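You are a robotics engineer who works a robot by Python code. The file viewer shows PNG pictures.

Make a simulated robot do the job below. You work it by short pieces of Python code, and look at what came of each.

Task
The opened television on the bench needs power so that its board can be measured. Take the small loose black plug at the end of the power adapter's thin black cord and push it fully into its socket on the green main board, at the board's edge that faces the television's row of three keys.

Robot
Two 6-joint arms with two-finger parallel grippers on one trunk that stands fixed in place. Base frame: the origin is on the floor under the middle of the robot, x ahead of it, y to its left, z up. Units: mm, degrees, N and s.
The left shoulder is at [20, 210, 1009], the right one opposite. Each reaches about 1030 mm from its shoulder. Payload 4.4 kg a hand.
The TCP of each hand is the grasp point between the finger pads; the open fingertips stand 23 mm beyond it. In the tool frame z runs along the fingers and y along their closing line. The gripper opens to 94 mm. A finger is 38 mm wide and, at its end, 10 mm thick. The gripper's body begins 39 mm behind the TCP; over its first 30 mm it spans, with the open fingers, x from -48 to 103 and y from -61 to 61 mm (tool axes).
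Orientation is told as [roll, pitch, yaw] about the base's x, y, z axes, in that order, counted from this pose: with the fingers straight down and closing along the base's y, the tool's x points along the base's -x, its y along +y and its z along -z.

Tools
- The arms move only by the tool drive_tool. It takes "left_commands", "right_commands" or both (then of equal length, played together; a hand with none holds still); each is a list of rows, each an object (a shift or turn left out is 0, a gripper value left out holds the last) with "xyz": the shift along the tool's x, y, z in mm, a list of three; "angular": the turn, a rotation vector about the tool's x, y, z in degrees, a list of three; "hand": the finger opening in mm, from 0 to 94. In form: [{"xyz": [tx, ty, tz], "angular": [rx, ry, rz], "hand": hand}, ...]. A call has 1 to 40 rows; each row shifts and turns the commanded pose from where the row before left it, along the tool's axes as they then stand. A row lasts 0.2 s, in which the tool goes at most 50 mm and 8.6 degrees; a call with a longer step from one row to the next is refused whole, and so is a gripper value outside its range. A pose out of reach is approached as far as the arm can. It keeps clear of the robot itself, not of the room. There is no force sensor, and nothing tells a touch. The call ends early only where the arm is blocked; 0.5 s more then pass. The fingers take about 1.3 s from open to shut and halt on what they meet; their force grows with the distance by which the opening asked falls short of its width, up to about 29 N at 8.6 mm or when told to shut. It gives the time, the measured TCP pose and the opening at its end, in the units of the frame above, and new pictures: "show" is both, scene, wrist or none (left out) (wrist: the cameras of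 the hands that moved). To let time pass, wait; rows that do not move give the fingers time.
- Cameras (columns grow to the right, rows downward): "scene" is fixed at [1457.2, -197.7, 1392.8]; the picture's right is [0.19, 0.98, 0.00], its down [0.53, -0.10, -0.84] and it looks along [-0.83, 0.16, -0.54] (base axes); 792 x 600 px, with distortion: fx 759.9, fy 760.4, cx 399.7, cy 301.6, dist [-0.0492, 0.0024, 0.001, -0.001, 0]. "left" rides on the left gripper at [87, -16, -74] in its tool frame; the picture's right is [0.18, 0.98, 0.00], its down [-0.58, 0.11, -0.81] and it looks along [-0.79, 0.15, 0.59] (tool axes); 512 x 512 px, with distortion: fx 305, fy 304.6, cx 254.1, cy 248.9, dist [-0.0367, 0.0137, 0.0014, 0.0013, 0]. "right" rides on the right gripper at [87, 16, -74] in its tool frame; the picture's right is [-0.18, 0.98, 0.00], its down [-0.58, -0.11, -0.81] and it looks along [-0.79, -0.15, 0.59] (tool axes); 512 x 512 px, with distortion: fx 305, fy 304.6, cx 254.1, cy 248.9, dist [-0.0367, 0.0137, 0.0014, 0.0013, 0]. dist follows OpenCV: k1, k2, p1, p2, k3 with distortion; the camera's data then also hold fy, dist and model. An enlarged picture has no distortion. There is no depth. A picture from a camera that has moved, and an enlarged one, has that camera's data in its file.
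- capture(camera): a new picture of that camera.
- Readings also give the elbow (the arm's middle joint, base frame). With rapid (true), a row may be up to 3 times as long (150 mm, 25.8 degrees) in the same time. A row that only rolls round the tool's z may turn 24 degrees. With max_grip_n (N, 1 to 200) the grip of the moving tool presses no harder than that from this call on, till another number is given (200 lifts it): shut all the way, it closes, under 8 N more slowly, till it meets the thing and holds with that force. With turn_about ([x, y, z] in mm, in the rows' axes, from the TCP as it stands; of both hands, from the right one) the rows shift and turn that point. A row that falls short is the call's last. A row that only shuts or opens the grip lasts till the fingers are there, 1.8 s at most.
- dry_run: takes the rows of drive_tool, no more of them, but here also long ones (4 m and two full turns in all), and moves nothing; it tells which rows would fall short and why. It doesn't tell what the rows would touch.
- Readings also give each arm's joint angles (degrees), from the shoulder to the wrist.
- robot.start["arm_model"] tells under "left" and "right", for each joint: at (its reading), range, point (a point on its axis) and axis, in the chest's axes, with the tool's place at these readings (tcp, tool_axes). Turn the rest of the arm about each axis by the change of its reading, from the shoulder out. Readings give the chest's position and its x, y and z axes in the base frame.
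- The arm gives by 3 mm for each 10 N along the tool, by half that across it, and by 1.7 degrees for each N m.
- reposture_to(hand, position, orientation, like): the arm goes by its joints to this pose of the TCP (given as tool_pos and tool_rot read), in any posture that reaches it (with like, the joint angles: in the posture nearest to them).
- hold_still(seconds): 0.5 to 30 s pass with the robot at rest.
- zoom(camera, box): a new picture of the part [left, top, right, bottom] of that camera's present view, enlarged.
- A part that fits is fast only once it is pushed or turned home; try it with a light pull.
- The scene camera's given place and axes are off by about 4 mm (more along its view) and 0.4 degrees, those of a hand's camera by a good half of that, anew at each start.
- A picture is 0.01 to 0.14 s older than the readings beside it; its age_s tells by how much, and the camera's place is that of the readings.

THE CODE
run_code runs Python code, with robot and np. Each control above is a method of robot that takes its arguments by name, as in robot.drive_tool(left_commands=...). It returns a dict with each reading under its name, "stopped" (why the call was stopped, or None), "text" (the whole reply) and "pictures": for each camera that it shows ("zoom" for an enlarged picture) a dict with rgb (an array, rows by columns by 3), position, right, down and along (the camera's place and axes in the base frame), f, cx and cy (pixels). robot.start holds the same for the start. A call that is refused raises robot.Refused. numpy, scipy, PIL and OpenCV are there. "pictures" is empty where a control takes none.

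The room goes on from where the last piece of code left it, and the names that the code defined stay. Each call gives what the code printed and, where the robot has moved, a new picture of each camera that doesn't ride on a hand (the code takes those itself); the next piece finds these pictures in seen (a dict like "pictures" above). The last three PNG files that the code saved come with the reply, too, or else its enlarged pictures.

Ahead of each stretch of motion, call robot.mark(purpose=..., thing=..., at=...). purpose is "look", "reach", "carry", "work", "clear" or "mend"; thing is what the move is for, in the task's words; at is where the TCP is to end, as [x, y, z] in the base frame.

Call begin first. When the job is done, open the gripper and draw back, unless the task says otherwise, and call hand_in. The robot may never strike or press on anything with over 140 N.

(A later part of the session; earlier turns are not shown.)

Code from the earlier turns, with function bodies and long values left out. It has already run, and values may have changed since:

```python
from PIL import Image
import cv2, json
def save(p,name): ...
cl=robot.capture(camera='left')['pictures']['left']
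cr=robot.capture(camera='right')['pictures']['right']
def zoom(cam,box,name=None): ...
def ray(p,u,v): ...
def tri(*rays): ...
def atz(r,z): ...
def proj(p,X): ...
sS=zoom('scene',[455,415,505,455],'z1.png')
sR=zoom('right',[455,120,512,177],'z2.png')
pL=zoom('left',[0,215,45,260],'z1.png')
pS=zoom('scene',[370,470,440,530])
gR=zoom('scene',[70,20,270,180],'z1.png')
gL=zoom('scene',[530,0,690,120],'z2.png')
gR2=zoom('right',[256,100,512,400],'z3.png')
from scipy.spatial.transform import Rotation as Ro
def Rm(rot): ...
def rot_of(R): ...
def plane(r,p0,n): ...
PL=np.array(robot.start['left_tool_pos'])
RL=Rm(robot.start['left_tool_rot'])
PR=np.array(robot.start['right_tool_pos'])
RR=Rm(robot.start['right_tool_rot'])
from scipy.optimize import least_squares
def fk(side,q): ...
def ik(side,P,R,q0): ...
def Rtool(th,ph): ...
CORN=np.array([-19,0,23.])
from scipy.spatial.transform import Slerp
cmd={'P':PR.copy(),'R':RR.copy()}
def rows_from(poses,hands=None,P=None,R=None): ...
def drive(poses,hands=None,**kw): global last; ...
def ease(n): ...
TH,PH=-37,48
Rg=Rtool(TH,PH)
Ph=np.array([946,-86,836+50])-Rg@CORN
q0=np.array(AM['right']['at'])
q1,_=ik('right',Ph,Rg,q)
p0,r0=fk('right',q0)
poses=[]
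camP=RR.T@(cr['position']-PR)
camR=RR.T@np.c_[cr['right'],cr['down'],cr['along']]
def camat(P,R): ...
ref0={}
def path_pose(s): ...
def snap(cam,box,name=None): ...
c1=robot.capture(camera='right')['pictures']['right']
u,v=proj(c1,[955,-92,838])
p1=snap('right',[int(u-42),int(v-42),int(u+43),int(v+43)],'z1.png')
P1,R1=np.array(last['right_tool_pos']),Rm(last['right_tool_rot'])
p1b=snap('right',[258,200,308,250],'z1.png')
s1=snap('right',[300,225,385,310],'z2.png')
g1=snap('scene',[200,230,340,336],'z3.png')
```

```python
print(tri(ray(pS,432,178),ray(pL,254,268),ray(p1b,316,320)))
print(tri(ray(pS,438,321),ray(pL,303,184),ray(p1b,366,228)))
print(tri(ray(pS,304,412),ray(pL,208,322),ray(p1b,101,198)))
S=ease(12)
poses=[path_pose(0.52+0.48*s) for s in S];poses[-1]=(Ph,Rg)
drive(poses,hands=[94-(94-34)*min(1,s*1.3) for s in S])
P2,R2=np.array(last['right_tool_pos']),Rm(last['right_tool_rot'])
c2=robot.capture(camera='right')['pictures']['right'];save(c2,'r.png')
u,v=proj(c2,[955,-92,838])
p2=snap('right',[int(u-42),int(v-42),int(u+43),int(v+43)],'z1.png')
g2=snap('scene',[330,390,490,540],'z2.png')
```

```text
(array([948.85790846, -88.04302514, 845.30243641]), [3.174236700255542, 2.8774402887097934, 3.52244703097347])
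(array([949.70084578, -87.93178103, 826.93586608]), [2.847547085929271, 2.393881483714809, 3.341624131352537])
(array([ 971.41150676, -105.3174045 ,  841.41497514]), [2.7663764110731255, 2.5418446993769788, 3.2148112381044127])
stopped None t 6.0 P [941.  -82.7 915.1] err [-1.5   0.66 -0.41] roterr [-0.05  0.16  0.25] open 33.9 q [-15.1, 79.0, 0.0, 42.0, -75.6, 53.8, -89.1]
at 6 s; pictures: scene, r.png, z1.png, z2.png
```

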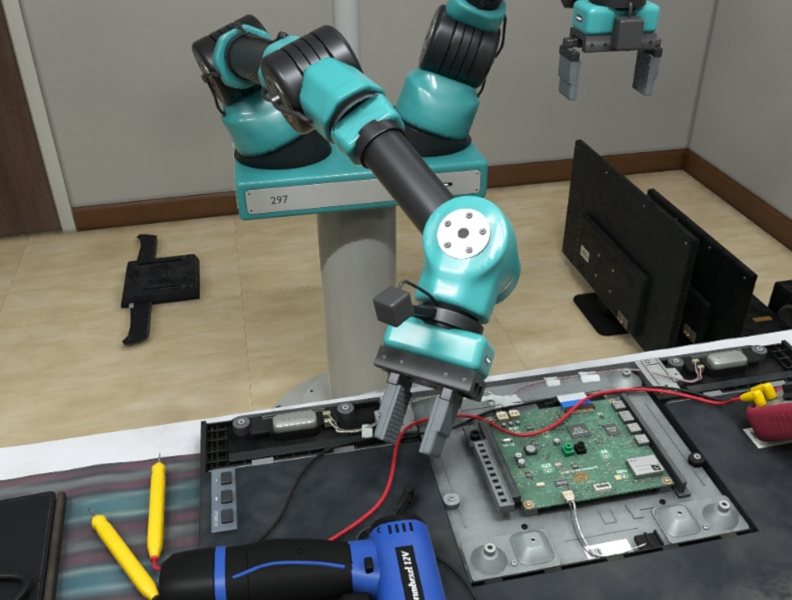

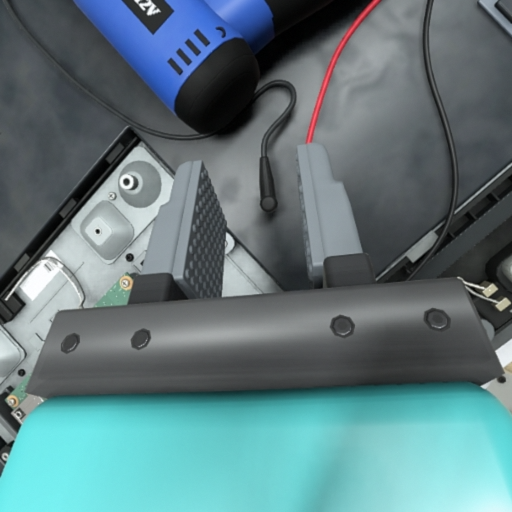

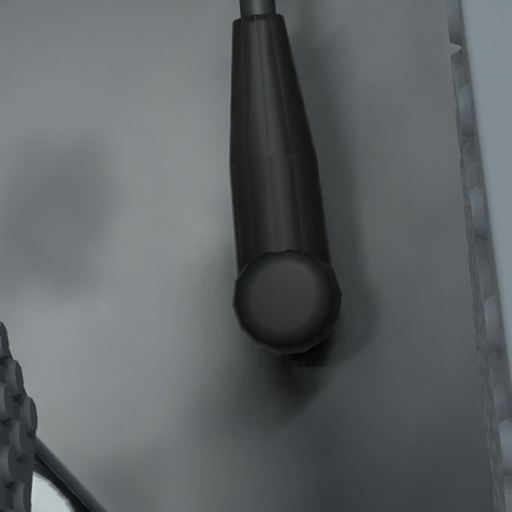

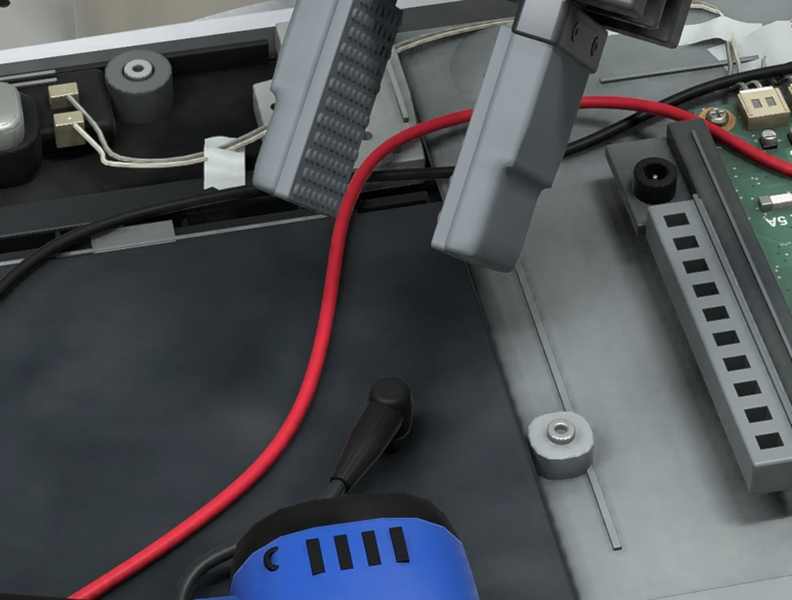

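```python
f2=snap('right',[170,130,340,300],'z1.png')
g2b=snap('scene',[365,400,455,468],'z2.png')
l2=snap('right',[80,150,165,235],'z3.png')
```

```text
at 6 s; pictures: z1.png, z2.png, z3.png
```

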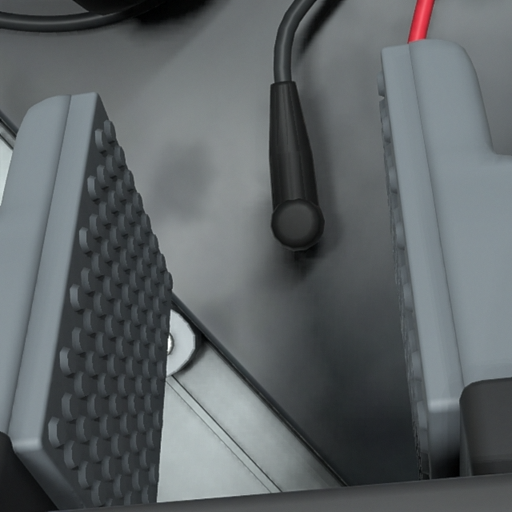

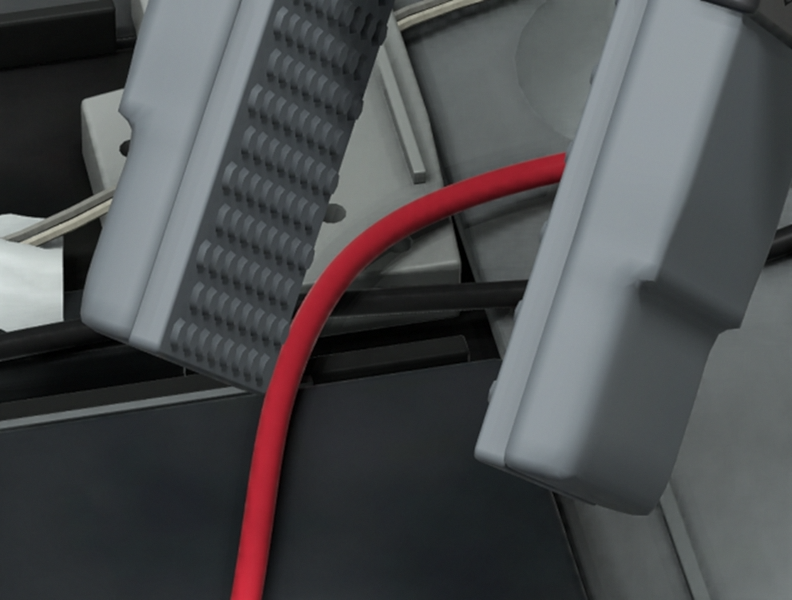

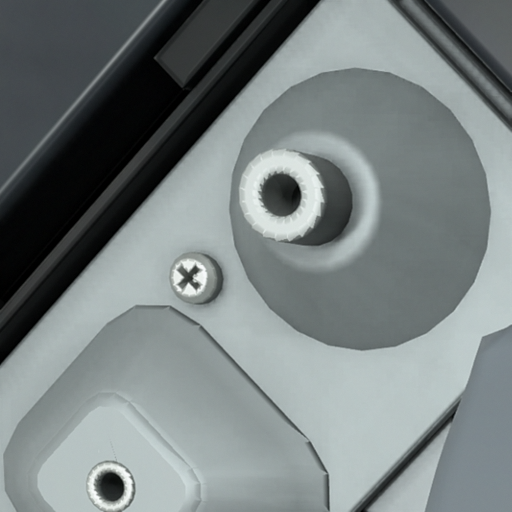

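```python
lS=zoom('scene',[460,515,560,590],'z1.png')
POS={'r0':(PR,RR),'l0':(PL,RL),'r1':(P1,R1),'r2':(P2,R2)}
print(R1.round(2))
```

```text
[[-0.35 -0.89  0.29]
 [-0.91  0.25 -0.34]
 [ 0.23 -0.38 -0.9 ]]
at 6 s; pictures: z1.png
```

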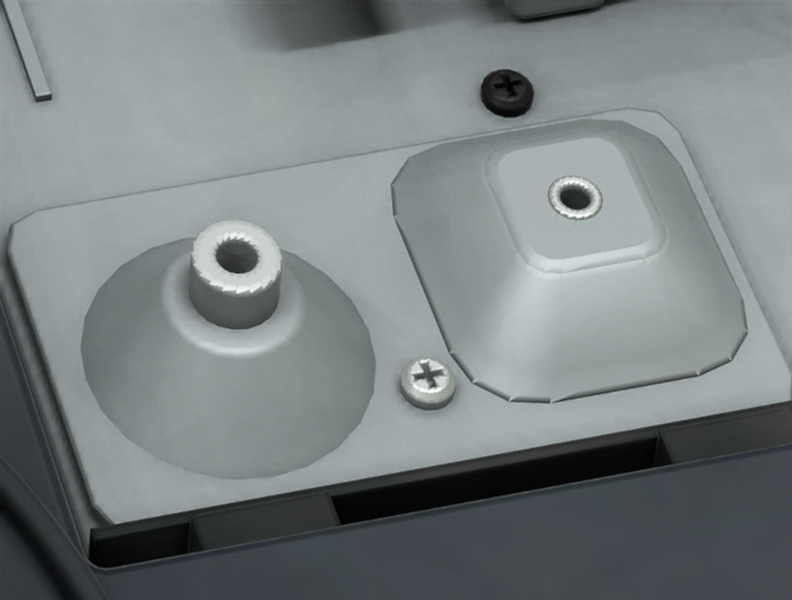

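```python
# obs: (picture, camtype, posekey, point, uv); point = name or ('f',posekey,sx,sy,opening)
OBS=[]
def ob(p,ct,pk,pt,uv,sig=1.0): OBS.append((p,ct,pk,pt,np.array(uv,float),sig))
S_=lambda p,pt,uv,sig=1: ob(p,'s',None,pt,uv,sig)
S_(sS,'sock',(325,270));ob(sR,'r','r0','sock',(275,261));ob(s1,'r','r1','sock',(405,345),2)
S_(sS,'pin',(323,289));ob(sR,'r','r0','pin',(269,255));ob(s1,'r','r1','pin',(408,340))
S_(sS,'h1',(403,452));ob(sR,'r','r0','h1',(226,364));ob(s1,'r','r1','h1',(307,349))
S_(g2,'boss',(561,429));ob(p1,'r','r1','boss',(350,395))
S_(lS,'cone',(236,256));ob(p1,'r','r1','cone',(72,498));ob(l2,'r','r2','cone',(281,195))
S_(lS,'scr',(428,375));ob(l2,'r','r2','scr',(189,277))
S_(lS,'ins',(575,197));ob(l2,'r','r2','ins',(110,486))
S_(pS,'top',(432,178));ob(pL,'l','l0','top',(254,268));ob(p1b,'r','r1','top',(316,320));ob(p2,'r','r2','top',(287,299))
S_(pS,'tail',(304,412));ob(pL,'l','l0','tail',(208,322));ob(p1b,'r','r1','tail',(101,198));ob(p2,'r','r2','tail',(258,17))
S_(pS,'tip',(438,321),2);ob(pL,'l','l0','tip',(303,184),2);ob(p1b,'r','r1','tip',(366,228),2)
F=lambda pk,sx,sy,o:('f',pk,sx,sy,o)
ob(f2,'r','r2',F('r2',1,-1,33.9),(96,93));ob(f2,'r','r2',F('r2',-1,-1,33.9),(171,283),2);ob(f2,'r','r2',F('r2',1,1,33.9),(382,47))
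ob(ref0['fR1'],'r','r0',F('r0',1,1,94),(174,141),2);ob(ref0['fR2'],'r','r0',F('r0',1,-1,94),(208,76),2);ob(ref0['fR2'],'r','r0',F('r0',-1,-1,94),(433,430),2);ob(gR2,'r','r0',F('r0',-1,1,94),(254,185),2)
S_(g2b,F('r2',1,1,33.9),(160,353));S_(g2b,F('r2',-1,1,33.9),(268,394));S_(g2b,F('r2',1,-1,33.9),(474,457))
S_(g1,F('r1',-1,1,94),(497,455))
S_(gR,F('r0',-1,-1,94),(243,545));S_(gR,F('r0',1,-1,94),(256,497));S_(gR,F('r0',-1,1,94),(596,516))
S_(gL,F('l0',1,1,94),(500,435));S_(gL,F('l0',-1,1,94),(562,476));S_(gL,F('l0',-1,-1,94),(226,501))
def solveBA(verbose=True):
    names=sorted({o[3] for o in OBS if isinstance(o[3],str)});pks=list(POS)
    init={n:tri(*[ray(o[0],*o[4]) for o in OBS if o[3]==n])[0] for n in names}
    def unpack(x):
        d={'s':x[0:6],'r':x[6:12],'l':x[12:18],'fg':x[18:21]};k=21
        for pk in pks: d[pk]=x[k:k+6];k+=6
        for n in names: d[n]=x[k:k+3];k+=3
        return d
    def tp(d,pk):
        P,R=POS[pk];return P+d[pk][:3],Ro.from_rotvec(np.radians(d[pk][3:])).as_matrix()@R
    def cam(d,p,ct,pk):
        M=np.c_[p['right'],p['down'],p['along']];o=np.array(p['position'],float)
        dR=Ro.from_rotvec(np.radians(d[ct][3:])).as_matrix()
        if ct=='s': o=o+M@d[ct][:3];M=M@dR
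        else:
            P,R=POS[pk];Pt,Rt=tp(d,pk) if pk in d else (P,R)
            o=Pt+Rt@(R.T@(o-P)+d[ct][:3]);M=Rt@R.T@M@dR
        c=dict(p);c['position']=o;c['right'],c['down'],c['along']=M.T;return c
    def res(x):
        d=unpack(x);r=[]
        for p,ct,pk,pt,uv,sig in OBS:
            if isinstance(pt,str): X=d[pt]
            else:
                P,R=tp(d,pt[1]);X=P+R@np.array([pt[2]*d['fg'][0],pt[3]*(pt[4]/2+d['fg'][1]),d['fg'][2]])
            c=cam(d,p,ct,pk);dist=np.linalg.norm(X-c['position'])
            r+=list((proj(c,X)-uv)/p['f']*dist/(0.2*sig))
        r+=list(d['s']/[3,3,6,.35,.35,.35])+list(d['r']/[2,2,2,.22,.22,.22])+list(d['l']/[2,2,2,.22,.22,.22])+list((d['fg']-[18.7,0.3,22.5])/[.7,.5,2])
        for pk in pks: r+=list(d[pk]/[.5,.5,.5,.12,.12,.12])
        return np.array(r)
    x0=np.r_[np.zeros(18),[19,0,23],np.zeros(6*len(pks)),np.concatenate([init[n] for n in names])]
    s=least_squares(res,x0);d=unpack(s.x)
    if verbose:
        for k,v in d.items(): print(k,v.round(2))
        r=s.fun[:2*len(OBS)].reshape(-1,2)
        print('rms',np.sqrt((r**2).mean()),[(OBS[i][3],OBS[i][1],OBS[i][2],r[i].round(1)) for i in range(len(OBS)) if np.abs(r[i]).max()>1.5])
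    return d,cam,tp
BA,camc,tp=solveBA()
```

```text
s [ 0.48  1.42  5.82 -0.47 -0.05  0.54]
r [-0.91 -2.31  2.89 -0.11  0.29 -0.34]
l [-0.55 -1.09 -1.27 -0.11 -0.05 -0.02]
fg [18.33  0.76 22.37]
r0 [-0.42  0.09  0.51 -0.08  0.03 -0.05]
l0 [-0.09 -0.5  -0.02 -0.01 -0.   -0.04]
r1 [-0.27  0.34 -0.17  0.08  0.02  0.12]
r2 [ 0.79  0.05 -0.26  0.13 -0.02 -0.06]
boss [955.53 -48.52 825.47]
cone [1028.56  -32.21  835.48]
h1 [904.37  -4.33 838.8 ]
ins [1023.53   10.77  828.88]
pin [885.39  -4.62 836.65]
scr [1037.52  -11.2   820.39]
sock [885.38  -4.53 838.31]
tail [ 974.13 -107.43  840.57]
tip [952.5  -90.32 825.87]
top [951.69 -90.28 844.11]
rms 1.2156443044863907 [(('f', 'r2', 1, -1, 33.9), 'r', 'r2', array([-2.9, -1.2])), (('f', 'r2', -1, -1, 33.9), 'r', 'r2', array([-1.9, -0.8])), (('f', 'r2', 1, 1, 33.9), 'r', 'r2', array([-4.1,  0.4])), (('f', 'r0', 1, 1, 94), 'r', 'r0', array([4.6, 1.7])), (('f', 'r0', 1, -1, 94), 'r', 'r0', array([4.9, 0.5])), (('f', 'r0', -1, -1, 94), 'r', 'r0', array([ 4.3, -0.6])), (('f', 'r0', -1, 1, 94), 'r', 'r0', array([ 3.9, -0.2]))]
at 6 s; pictures: none, as the robot has not moved
```

```python
for c,pk in ((cr,'r0'),(ref0['fR1'],'r0'),(c1,'r1'),(p1b,'r1'),(c2,'r2'),(f2,'r2')):
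    P,R=POS[pk];print(pk,(R.T@(c['position']-P)).round(2),(R.T@c['along']).round(4),(R.T@c['right']).round(4))
def blend(a,b): return (a.astype(int)//2+b.astype(int)//2).astype(np.uint8)
a=cr['rgb'][250:450];b=c1['rgb'][250:450];c=c2['rgb'][250:450]
Image.fromarray(np.vstack([a,b,c])).resize((1024,1200)).save('z1.png')
rail=zoom('right',[300,220,470,390],'z2.png')
```

```text
r0 [ 87.57  14.9  -74.95] [-0.7915 -0.1471  0.5934] [-1.831e-01  9.831e-01 -5.000e-04]
r0 [ 87.57  14.9  -74.95] [-0.7915 -0.1471  0.5934] [-1.831e-01  9.831e-01 -5.000e-04]
r1 [ 88.33  14.82 -74.67] [-0.7925 -0.1492  0.5913] [-0.1842  0.9829  0.0012]
r1 [ 88.33  14.82 -74.67] [-0.7925 -0.1492  0.5913] [-0.1842  0.9829  0.0012]
r2 [ 86.66  17.43 -74.82] [-0.7923 -0.1487  0.5917] [-0.1854  0.9827 -0.0014]
r2 [ 86.66  17.43 -74.82] [-0.7923 -0.1487  0.5917] [-0.1854  0.9827 -0.0014]
at 6 s; pictures: z1.png, z2.png
```

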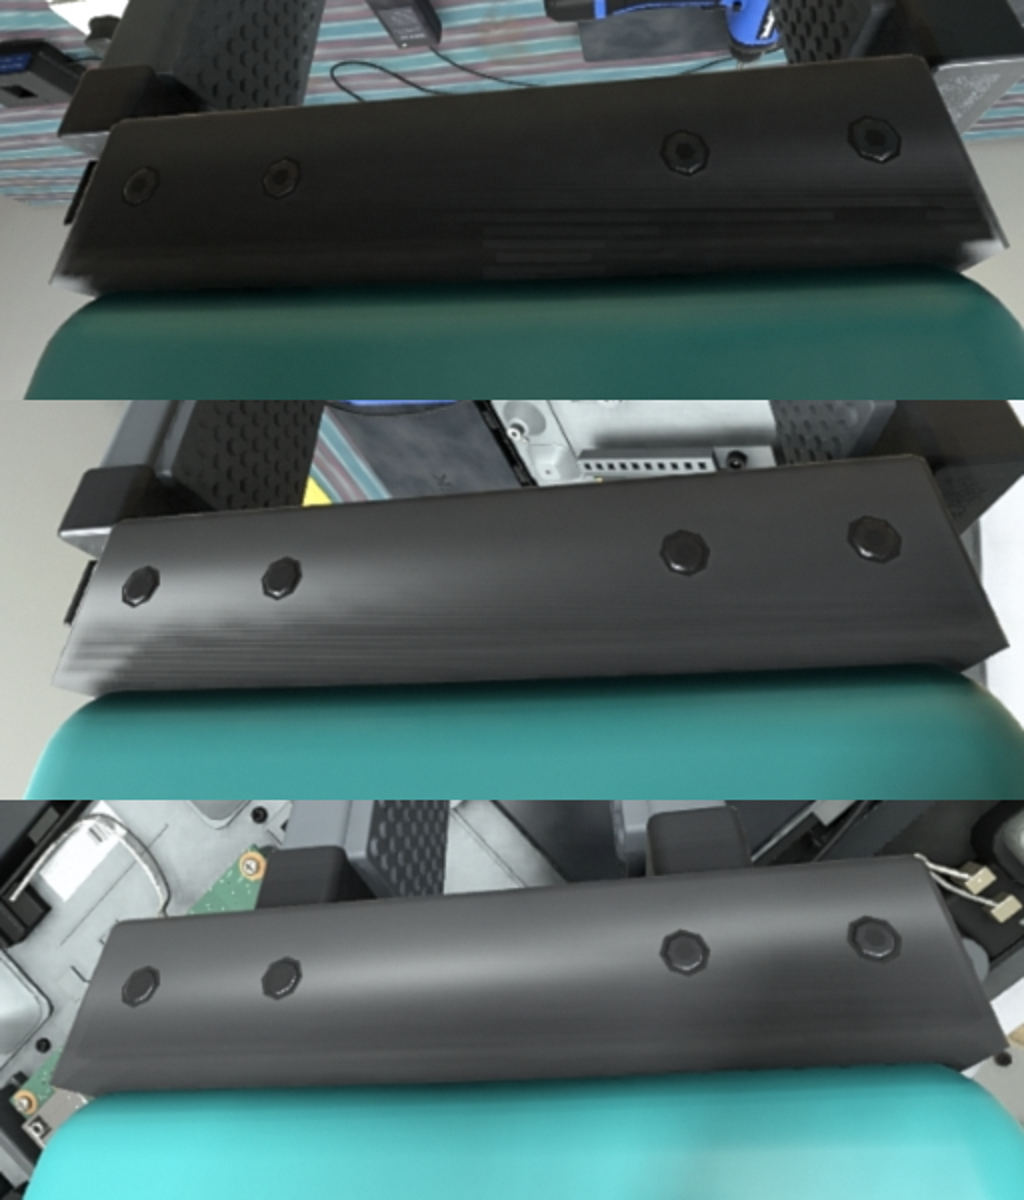

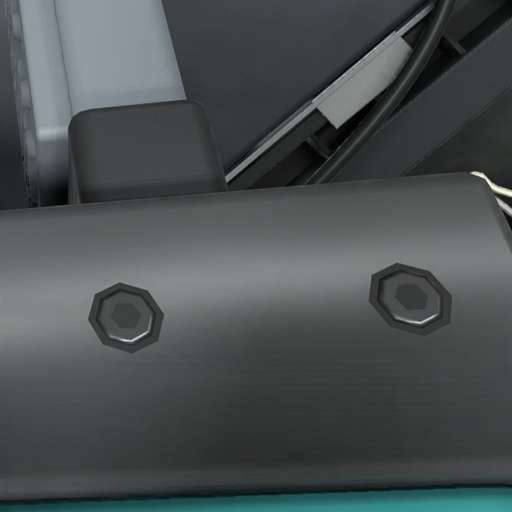

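```python
def nomR(sg):
    al=np.array([-0.7921,-0.1484*sg,0.592]);ri=np.array([-0.1842*sg,0.9829,0]);al/=np.linalg.norm(al);ri-=al*(ri@al);ri/=np.linalg.norm(ri)
    return np.c_[ri,np.cross(al,ri),al]
NOM={'r':(np.array([87.3,15.9,-74.4]),nomR(1)),'l':(np.array([87.3,-15.9,-74.4]),nomR(-1))}
def toolfromcam(p,ct):
    M=Ro.from_matrix(np.c_[p['right'],p['down'],p['along']]).as_matrix();R=M@NOM[ct][1].T
    return np.array(p['position'])-R@NOM[ct][0],R
CAMP={'r0':cr,'l0':cl,'r1':c1,'r2':c2}
for pk in POS:
    Pc,Rc=toolfromcam(CAMP[pk],pk[0]);print(pk,(Pc-POS[pk][0]).round(2),Ro.from_matrix(Rc@POS[pk][1].T).as_rotvec(degrees=True).round(2))
rv=lambda v:Ro.from_rotvec(np.radians(v)).as_matrix()
def tp(d,pk):
    P,R=POS[pk];return P+d[pk][:3],rv(d[pk][3:])@R
def camt(d,p,ct,P,R):
    c=dict(p);c['position']=P+R@(NOM[ct][0]+d[ct][:3]);c['right'],c['down'],c['along']=(R@NOM[ct][1]@rv(d[ct][3:])).T;return c
def camc(d,p,ct,pk=None):
    if ct=='s':
        M=np.c_[p['right'],p['down'],p['along']];c=dict(p);c['position']=np.array(p['position'])+M@d['s'][:3];c['right'],c['down'],c['along']=(M@rv(d['s'][3:])).T;return c
    return camt(d,p,ct,*tp(d,pk))
def solveBA(verbose=True):
    names=sorted({o[3] for o in OBS if isinstance(o[3],str)});pks=list(POS)
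    init={n:tri(*[ray(o[0],*o[4]) for o in OBS if o[3]==n])[0] for n in names}
    TC={pk:toolfromcam(CAMP[pk],pk[0]) for pk in pks}
    def unpack(x):
        d={'s':x[0:6],'r':x[6:12],'l':x[12:18],'fg':x[18:21]};k=21
        for pk in pks: d[pk]=x[k:k+6];k+=6
        for n in names: d[n]=x[k:k+3];k+=3
        return d
    def res(x):
        d=unpack(x);r=[]
        for p,ct,pk,pt,uv,sig in OBS:
            if isinstance(pt,str): X=d[pt]
            else:
                P,R=tp(d,pt[1]);X=P+R@np.array([pt[2]*d['fg'][0],pt[3]*(pt[4]/2+d['fg'][1]),d['fg'][2]])
            c=camc(d,p,ct,pk);dist=np.linalg.norm(X-c['position'])
            r+=list((proj(c,X)-uv)/p['f']*dist/(0.2*sig))
        r+=list(d['s']/[3,3,6,.35,.35,.35])+list(d['r']/[2,2,2,.22,.22,.22])+list(d['l']/[2,2,2,.22,.22,.22])+list((d['fg']-[18.7,0.3,22.5])/[.7,.5,2])
        for pk in pks:
            r+=list(d[pk]/[.7,.7,.7,.15,.15,.15]);P,R=tp(d,pk)
            r+=list((P-TC[pk][0])/.7)+list(Ro.from_matrix(R@TC[pk][1].T).as_rotvec(degrees=True)/.15)
        return np.array(r)
    x0=np.r_[np.zeros(18),[19,0,23],np.zeros(6*len(pks)),np.concatenate([init[n] for n in names])]
    s=least_squares(res,x0);d=unpack(s.x)
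    if verbose:
        for k,v in d.items(): print(k,v.round(2))
        r=s.fun[:2*len(OBS)].reshape(-1,2)
        print('rms',np.sqrt((r**2).mean()),[(OBS[i][3],OBS[i][1],OBS[i][2],r[i].round(1)) for i in range(len(OBS)) if np.abs(r[i]).max()>1.5])
    return d
BA=solveBA()
```

```text
r0 [-0.36 -0.85  0.41] [0.04 0.09 0.06]
l0 [ 0.62 -1.47 -0.86] [ 0.05 -0.09 -0.03]
r1 [ 0.6  -1.08  0.99] [ 0.   -0.08  0.03]
r2 [-1.53 -0.75 -0.19] [ 0.02  0.02 -0.1 ]
s [-0.43  0.74  6.49 -0.51 -0.02  0.53]
r [-1.64 -0.95  2.58  0.01  0.01 -0.24]
l [-0.6  -1.29 -1.34 -0.1  -0.07 -0.02]
fg [18.46  0.74 22.38]
r0 [-0.59 -0.19  0.46  0.01  0.06  0.03]
l0 [ 0.11 -1.26 -0.16 -0.   -0.05 -0.07]
r1 [ 0.28 -0.23  0.57  0.05 -0.08  0.1 ]
r2 [-0.11 -0.39 -0.66  0.01  0.03 -0.14]
boss [955.56 -49.1  826.04]
cone [1028.48  -32.88  835.99]
h1 [904.67  -5.09 839.47]
ins [1023.51   10.03  829.49]
pin [885.76  -5.34 837.36]
scr [1037.47  -11.89  821.03]
sock [885.74  -5.25 839.02]
tail [ 973.96 -107.75  840.96]
tip [952.38 -90.69 826.26]
top [951.59 -90.61 844.5 ]
rms 0.5485520875913868 []
at 6 s; pictures: none, as the robot has not moved
```

```python
def circ(C,a,r,n=48):
    a=a/np.linalg.norm(a);u=np.cross(a,[1,0.1,0.03]);u/=np.linalg.norm(u);v=np.cross(a,u)
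    return [C+r*(np.cos(t)*u+np.sin(t)*v) for t in np.linspace(0,2*np.pi,n)]
def overlay(c,curves,center,half,size=600,gamma=0.55):
    u,v=proj(c,center);h=half*c['f']/np.linalg.norm(center-c['position']);k=size/(2*h)
    M=np.array([[k,0,size/2-k*u],[0,k,size/2-k*v]])
    im=cv2.warpAffine(c['rgb'],M,(size,size),flags=cv2.INTER_CUBIC)
    im=(255*(im/255.)**gamma).astype(np.uint8).copy()
    for cv,col in curves:
        pts=np.array([M@np.r_[proj(c,X),1] for X in cv])
        for q_ in pts: cv2.circle(im,(int(q_[0]*16),int(q_[1]*16)),16,col,-1,cv2.LINE_AA,4)
    return im
def plugcurves(T,a,td,rh=5.3,hh=12.0,rb=2.75,H=20,zt=4.5,Lt=28.2):
    # a points from the top toward the tip
    return [(circ(T,a,3.8,24),(255,255,0)),(circ(T+1.5*a,a,rh,36),(255,0,0)),(circ(T+hh*a,a,rh,36),(0,255,0)),(circ(T+H*a,a,rb,24),(0,255,255)),(circ(T+zt*a+Lt*td,td,2.4,16),(255,0,255))]
views=[camc(BA,pS,'s'),camc(BA,pL,'l','l0'),camc(BA,p1b,'r','r1'),camc(BA,p2,'r','r2')]
T=BA['top'];a=np.array([0,0,-1.]);td=BA['tail']-T;td[2]=0;td/=np.linalg.norm(td);print(np.degrees(np.arctan2(td[1],td[0])),np.linalg.norm((BA['tail']-T)[:2]))
ims=[overlay(c,plugcurves(T,a,td,zt=3.6),T+[4,-3,-9],20) for c in views]
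Image.fromarray(np.vstack([np.hstack(ims[:2]),np.hstack(ims[2:])])).save('z1.png')
```

```text
-37.46054725618724 28.18739310312167
at 6 s; pictures: z1.png
```

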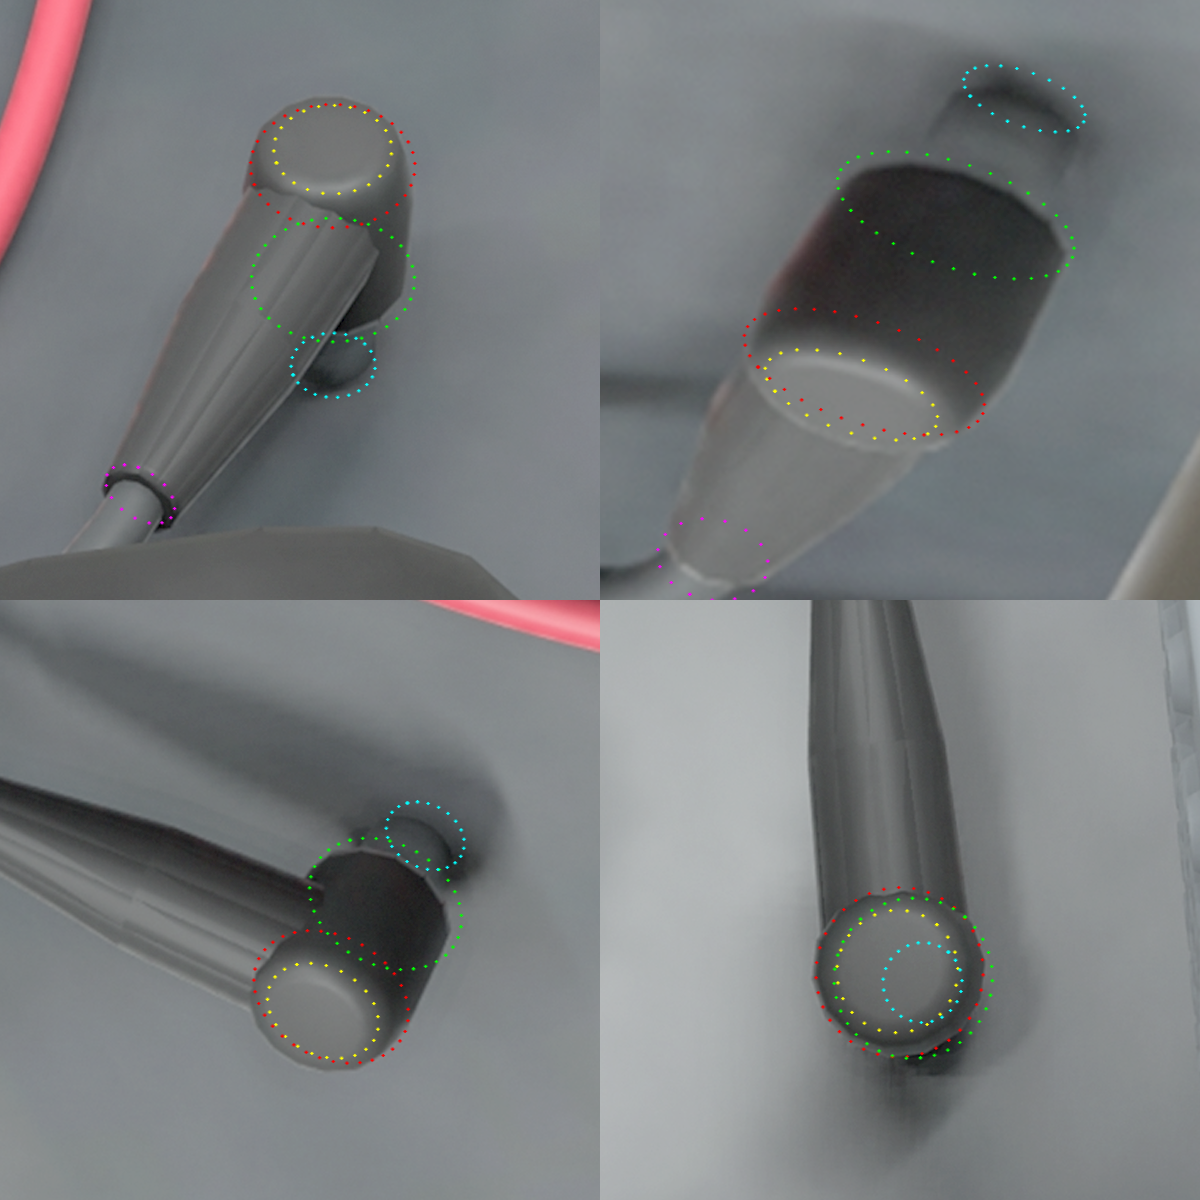

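```python
FC=np.array([-18.6,0,22.6])
Pt,Rt=tp(BA,'r2');off=Pt-cmd['P'];print('off',off)
TH=-37.5;Rg=Rtool(TH,PH)
fw=Rtool(TH,90)[:,2]
Cg=np.array([951.7,-90.6,835.2])+0.5*fw
Pg=Cg-Rg@FC-off
def line(P1_,R1_,n,P0=None,R0_=None):
    P0=cmd['P'] if P0 is None else P0;R0_=cmd['R'] if R0_ is None else R0_
    sl=Slerp([0,1],Ro.from_matrix([R0_,R1_]))
    return [(P0+(P1_-P0)*s,sl(min(s,1)).as_matrix()) for s in ease(n)]
Pa=cmd['P'].copy();S=ease(7);poses=[]
for s in S:
    h=min(1,s*1.6);h=h*(2-h)
    poses.append((np.r_[Pa[:2]+(Pg-Pa)[:2]*h,Pa[2]+(Pg-Pa)[2]*s],Rg))
print(robot.dry_run(right_commands=rows_from(poses))['text'])
robot.mark(purpose='reach',thing='small black plug',at=Pg.round().tolist())
drive(poses,hands=[34-10*s for s in S])
def reg(pk):
    POS[pk]=(np.array(last['right_tool_pos']),Rm(last['right_tool_rot']));CAMP[pk]=robot.capture(camera='right')['pictures']['right']
    Pc,Rc=toolfromcam(CAMP[pk],'r');print(pk,'cam-derived minus reading',(Pc-POS[pk][0]).round(2))
reg('r3');save(CAMP['r3'],'r.png')
p3=snap('right',[195,140,325,270],'z1.png')
g3=snap('scene',[360,450,460,526],'z2.png')
```

```text
off [-1.61152153  0.27246616 -1.06698193]
every row is in reach
stopped None t 7.8 P [948.6 -88.8 863.6] err [-1.66 -0.27 -1.61] roterr [-0.18 -0.24  0.2 ] open 24.4 q [-13.4, 84.2, 0.0, 37.6, -77.0, 52.5, -88.0]
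r3 cam-derived minus reading [-1.94 -1.29 -0.34]
at 8 s; pictures: scene, r.png, z1.png, z2.png
```

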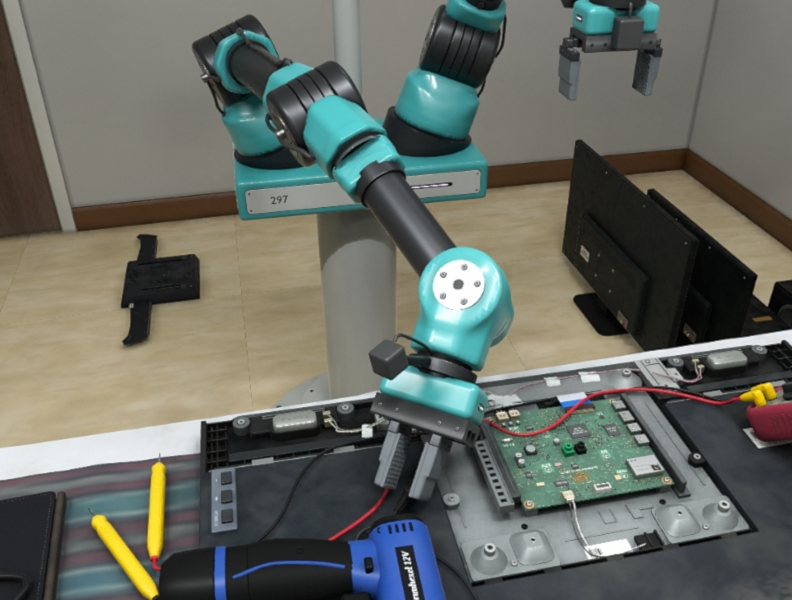

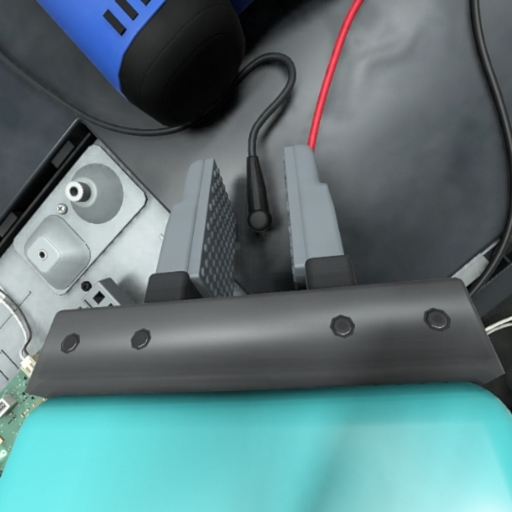

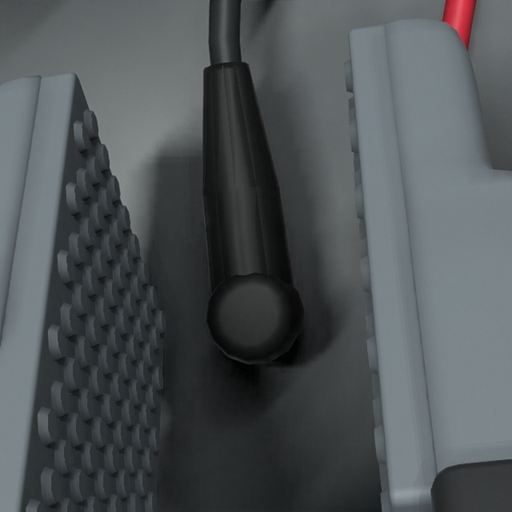

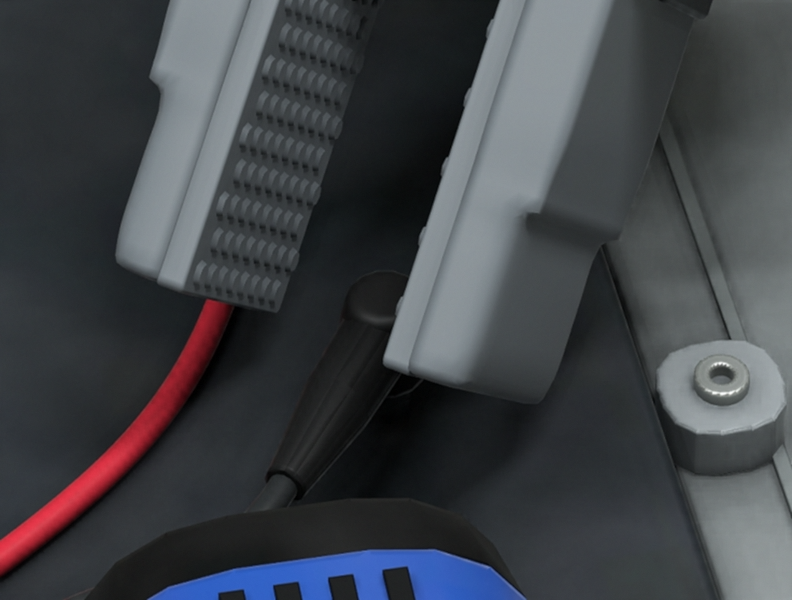

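```python
l3=snap('right',[25,170,110,270],'z1.png')
ob(p3,'r','r3','top',(254,316));ob(p3,'r','r3','tail',(226,66))
ob(p3,'r','r3',F('r3',1,-1,24.4),(76,73));ob(p3,'r','r3',F('r3',1,1,24.4),(350,30))
S_(g3,F('r3',1,1,24.4),(186,293));S_(g3,F('r3',-1,1,24.4),(279,313));S_(g3,F('r3',1,-1,24.4),(382,366))
BA=solveBA()
Pt,Rt=tp(BA,'r3');C=Pt+Rt@FC
print('corner',C,'top-corner (fw,left,up)',[(BA['top']-C)@v for v in (fw,np.cross([0,0,1],fw),np.array([0,0,1]))])
```

```text
s [-0.46  0.13  5.84 -0.56 -0.01  0.52]
r [-1.58 -1.05  2.46  0.03  0.04 -0.25]
l [-0.48 -1.43 -1.28 -0.09 -0.06 -0.02]
fg [18.46  0.78 22.44]
r0 [-0.6  -0.36  0.43 -0.    0.07  0.03]
l0 [ 0.16 -1.18 -0.25 -0.01 -0.06 -0.06]
r1 [ 0.27 -0.31  0.48  0.05 -0.08  0.11]
r2 [-0.09 -0.38 -0.84 -0.    0.04 -0.13]
r3 [-1.01 -0.47  0.22  0.1   0.07 -0.12]
boss [955.63 -49.02 825.63]
cone [1028.62  -32.76  835.62]
h1 [904.69  -4.95 839.06]
ins [1023.63   10.21  829.1 ]
pin [885.77  -5.2  836.95]
scr [1037.62  -11.74  820.63]
sock [885.75  -5.11 838.61]
tail [ 974.04 -107.77  840.62]
tip [952.46 -90.7  825.9 ]
top [951.66 -90.68 844.14]
rms 0.59773457802859 []
corner [951.12411231 -91.95642119 834.88657864] top-corner (fw,left,up) [np.float64(-0.35695224202292186), np.float64(1.3374498866325593), np.float64(9.258134673173117)]
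at 8 s; pictures: z1.png
```

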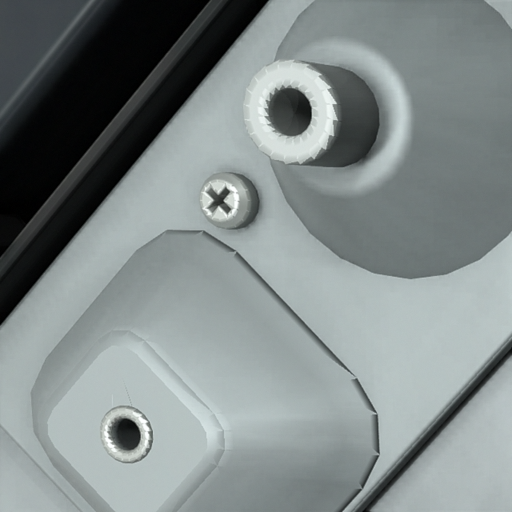

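```python
ob(l3,'r','r3','cone',(290,112));ob(l3,'r','r3','scr',(219,201));ob(l3,'r','r3','ins',(127,434))
lf=np.cross([0,0,1],fw)
Pn=cmd['P']+1.3*lf
drive([(Pn,Rg),(Pn,Rg),(Pn,Rg)],hands=[19,15,0])
reg('r4')
p4=snap('right',[215,140,310,250],'z1.png')
g4=snap('scene',[360,450,460,526],'z2.png')
```

```text
stopped None t 8.8 P [948.3 -87.4 863.4] err [-2.75  0.1  -1.81] roterr [0.01 0.24 0.05] open 9.6 q [-13.6, 85.2, 0.0, 35.0, -75.4, 53.1, -90.3]
r4 cam-derived minus reading [ 0.14 -2.78  0.3 ]
at 9 s; pictures: scene, z1.png, z2.png
```

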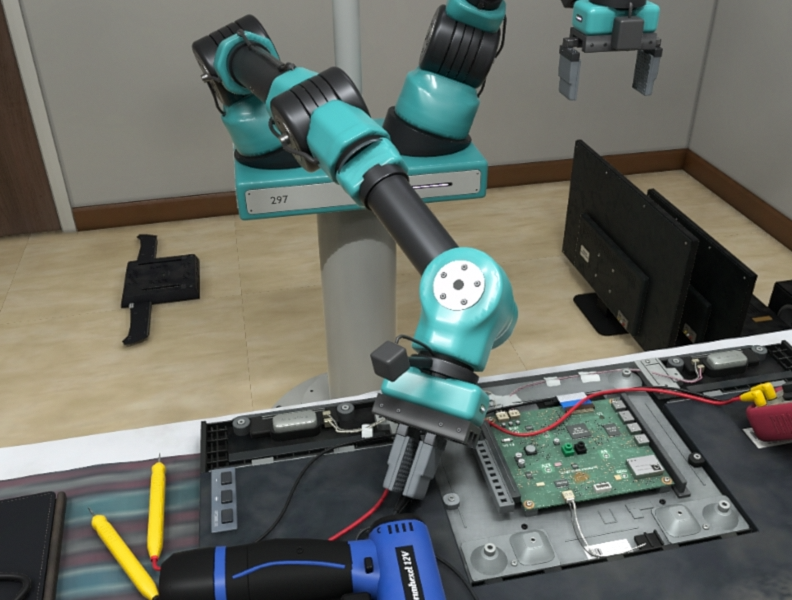

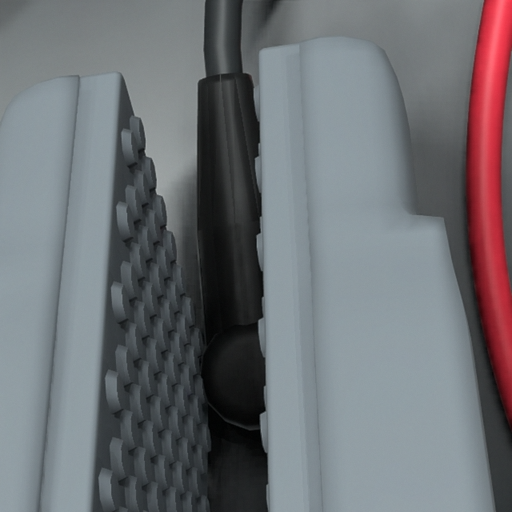

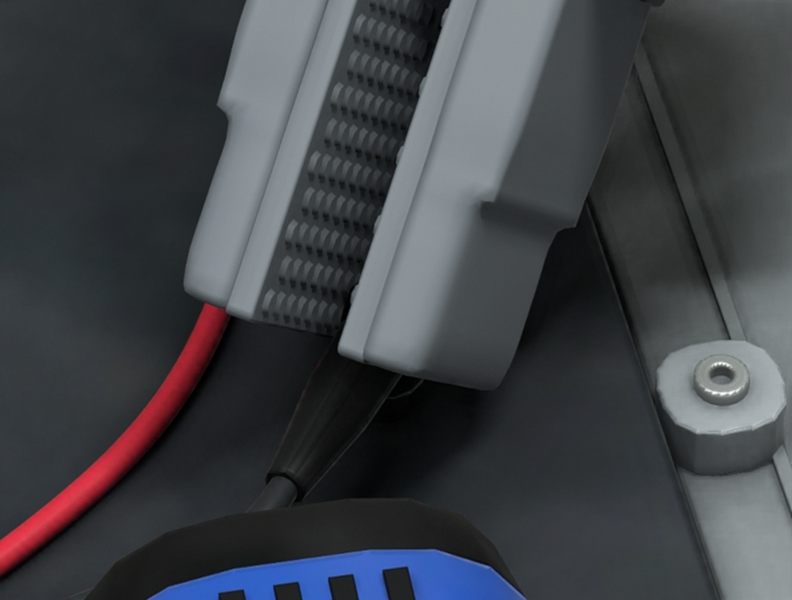

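```python
l4=snap('right',[25,170,110,270],'z1.png')
ob(p4,'r','r4','tail',(225,77))
ob(p4,'r','r4',F('r4',1,-1,9.6),(121,71),2);ob(p4,'r','r4',F('r4',1,1,9.6),(260,49),2)
S_(g4,F('r4',1,1,9.6),(252,320),2);S_(g4,F('r4',1,-1,9.6),(337,352),2)
def track(pa,uv,pb,guess=None,h=30,s=60):
    a=cv2.cvtColor(pa['rgb'],cv2.COLOR_RGB2GRAY).astype(np.float32);b=cv2.cvtColor(pb['rgb'],cv2.COLOR_RGB2GRAY).astype(np.float32)
    t=cv2.getRectSubPix(a,(2*h+1,2*h+1),tuple(map(float,uv)));g=uv if guess is None else guess
    w=cv2.getRectSubPix(b,(2*(h+s)+1,)*2,tuple(map(float,g)));m=cv2.matchTemplate(w,t,cv2.TM_CCOEFF_NORMED)
    j,i=np.unravel_index(m.argmax(),m.shape)
    sub=lambda l,c,r:0.5*(l-r)/(l-2*c+r)
    return np.array([g[0]+i-s+sub(*m[j,i-1:i+2]),g[1]+j-s+sub(*m[j-1:j+2,i])]),float(m.max())
for n,uv in (('cone',(290,112)),('scr',(219,201)),('ins',(127,434))):
    t,sc=track(l3,uv,l4);print(n,t,sc);ob(l4,'r','r4',n,t)
BA=solveBA(False)
P4,R4=tp(BA,'r4');print('true-cmd',P4-cmd['P'],Ro.from_matrix(R4@Rg.T).as_rotvec(degrees=True))
top_t=R4.T@(BA['top']-P4);tail_t=R4.T@(BA['tail']-P4);tip_t=R4.T@(BA['tip']-P4)
print(top_t,tail_t,tip_t,BA['sock'])
TH2=-53;Rs=Rtool(TH2,PH);fw2=Rtool(TH2,90)[:,2];lf2=np.cross([0,0,1],fw2)
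off=P4-cmd['P']
A=BA['tip'].copy();D=BA['sock']+12*fw2+[0,0,8]
B=A+[0,0,38];Cc=D+np.array([20,-26,14])
S=ease(14);sl=Slerp([0,1],Ro.from_matrix([Rg,Rs]));poses=[]
for s in S:
    t=(1-s)**3*A+3*(1-s)**2*s*B+3*(1-s)*s*s*Cc+s**3*D
    r=sl(min(1,s*s*(3-2*s))).as_matrix();poses.append((t-r@tip_t-off,r));print(t.round(1),end=' ')
print(robot.dry_run(right_commands=rows_from(poses))['text'],ik('right',*poses[-1],last['right_joint angles']))
```

```text
cone [303.82351634 112.95556853] 0.9975546598434448
scr [230.3541559  201.02313937] 0.9878455996513367
ins [139.88683079 434.95131392] 0.9964203238487244
true-cmd [-2.27371    -0.88135738 -1.30658593] [0.06447101 0.26859106 0.05089338]
[-12.24599578   0.25269697  16.10952408] [ 4.08753522  0.20643501 39.33649174] [-25.30933869  -0.25135527  28.86185754] [885.62297422  -5.26595713 838.44718108]
[952.2 -90.7 829.8] [951.4 -89.7 835.1] [949.7 -87.5 840.7] [946.6 -83.7 846. ] [942.3 -78.1 850.5] [936.6 -71.  853.7] [930.1 -62.6 855.6] [923.  -53.6 856.2] [915.9 -44.5 855.6] [909.3 -36.  854.1] [903.4 -28.5 852.1] [898.7 -22.4 850. ] [895.2 -17.9 848. ] [892.8 -14.8 846.4] every row is in reach (array([-21.18982827,  86.01753482,   0.        ,  35.45382442,
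       -71.86147635,  70.43395789, -76.74322215]), np.float64(5.615209321644105e-13))
at 9 s; pictures: scene, z1.png
```

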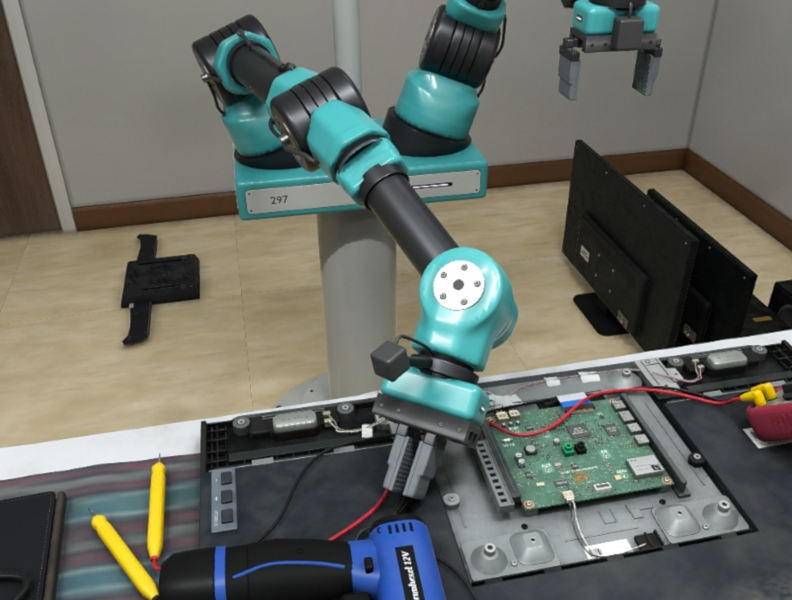

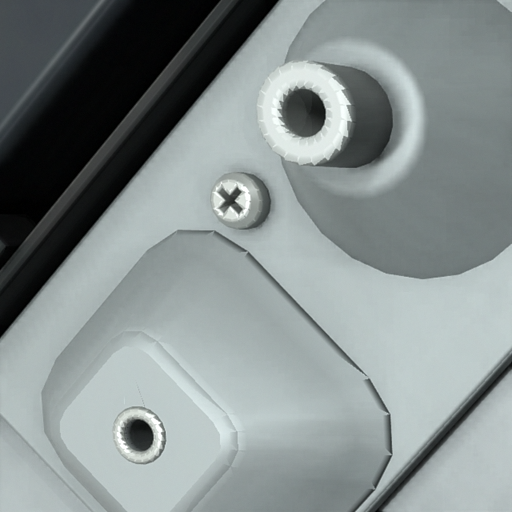

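```python
robot.mark(purpose='carry',thing='small black plug to its socket on the main board',at=(BA['sock']-Rs@tip_t).round().tolist())
drive(poses)
reg('r5');save(CAMP['r5'],'r.png')
p5=snap('right',[205,145,325,285],'z1.png')
g5=snap('scene',[420,385,530,468],'z2.png')
```

```text
stopped None t 12.1 P [892.1  -9.8 885.4] err [-0.1   0.72 -0.47] roterr [-0.04  0.22  0.18] open 9.6 q [-21.2, 85.3, 0.0, 37.0, -72.1, 70.2, -76.3]
r5 cam-derived minus reading [-2.36 -2.04  0.68]
at 12 s; pictures: scene, r.png, z1.png, z2.png
```

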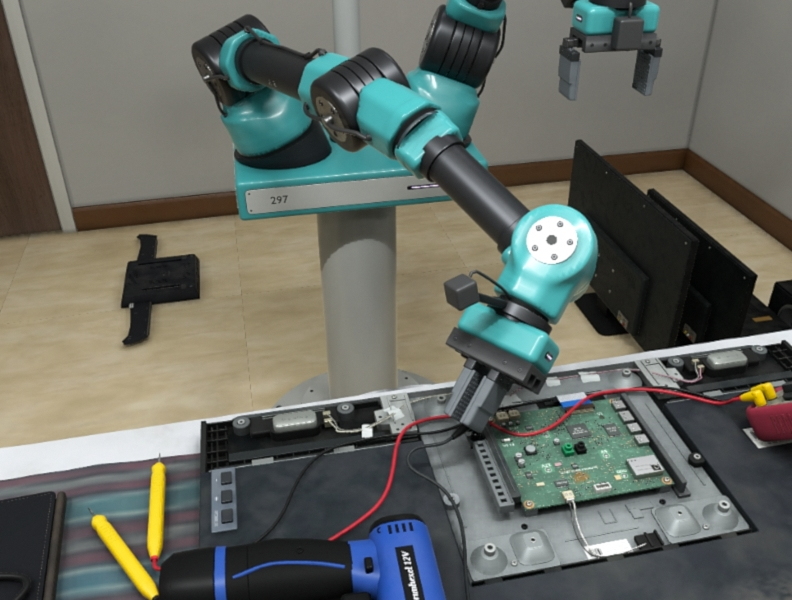

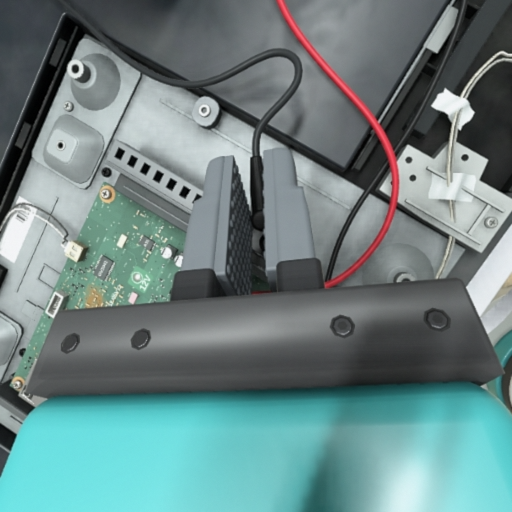

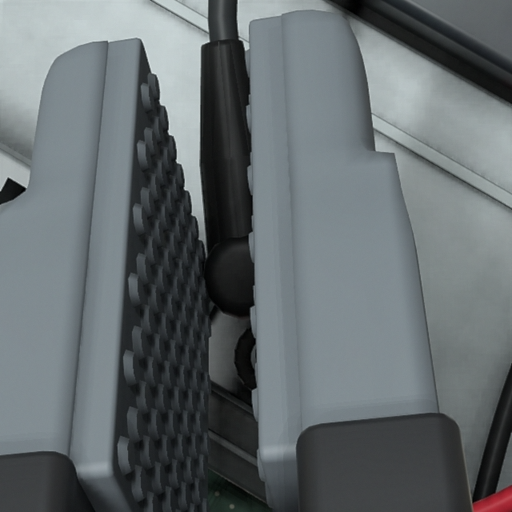

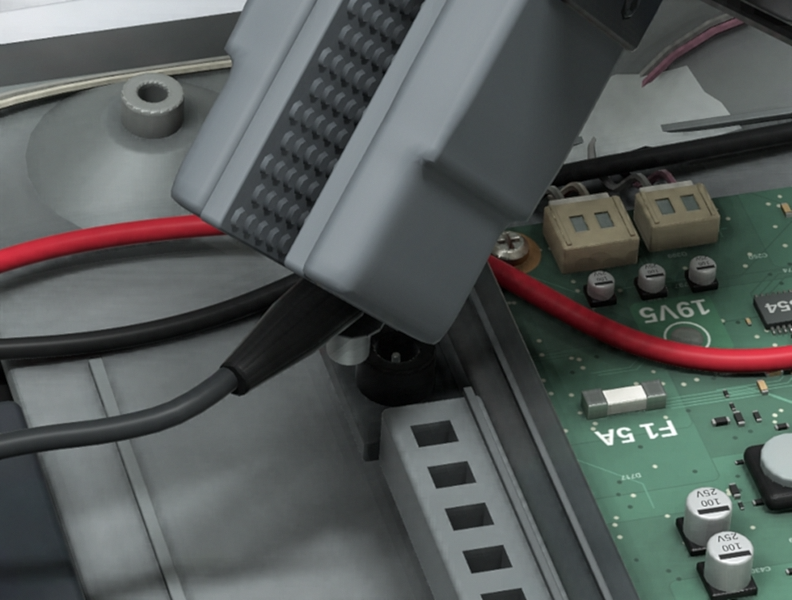

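```python
g5b=snap('scene',[445,412,500,454],'z1.png')
l5=snap('right',[95,85,225,215],'z2.png')
l5b=snap('right',[40,55,140,165],'z3.png')
p5b=snap('right',[215,140,310,250])
p5c=snap('right',[225,195,295,265])
for uv in [(225,77),(235,420),(121,71)]: print(uv,track(p4,uv,p5b,h=18,s=20))
```

```text
(225, 77) (array([226.49924901,  76.81393695]), 0.831359326839447)
Traceback (most recent call last):
  File "code26", line 7, in <module>
    for uv in [(225,77),(235,420),(121,71)]: print(uv,track(p4,uv,p5b,h=18,s=20))
                                                      ~~~~~^^^^^^^^^^^^^^^^^^^^^
  File "code24", line 12, in track
    return np.array([g[0]+i-s+sub(*m[j,i-1:i+2]),g[1]+j-s+sub(*m[j-1:j+2,i])]),float(m.max())
                                                          ~~~^^^^^^^^^^^^^^^
TypeError: track.<locals>.<lambda>() missing 3 required positional arguments: 'l', 'c', and 'r'
at 12 s; pictures: z1.png, z2.png, z3.png
```

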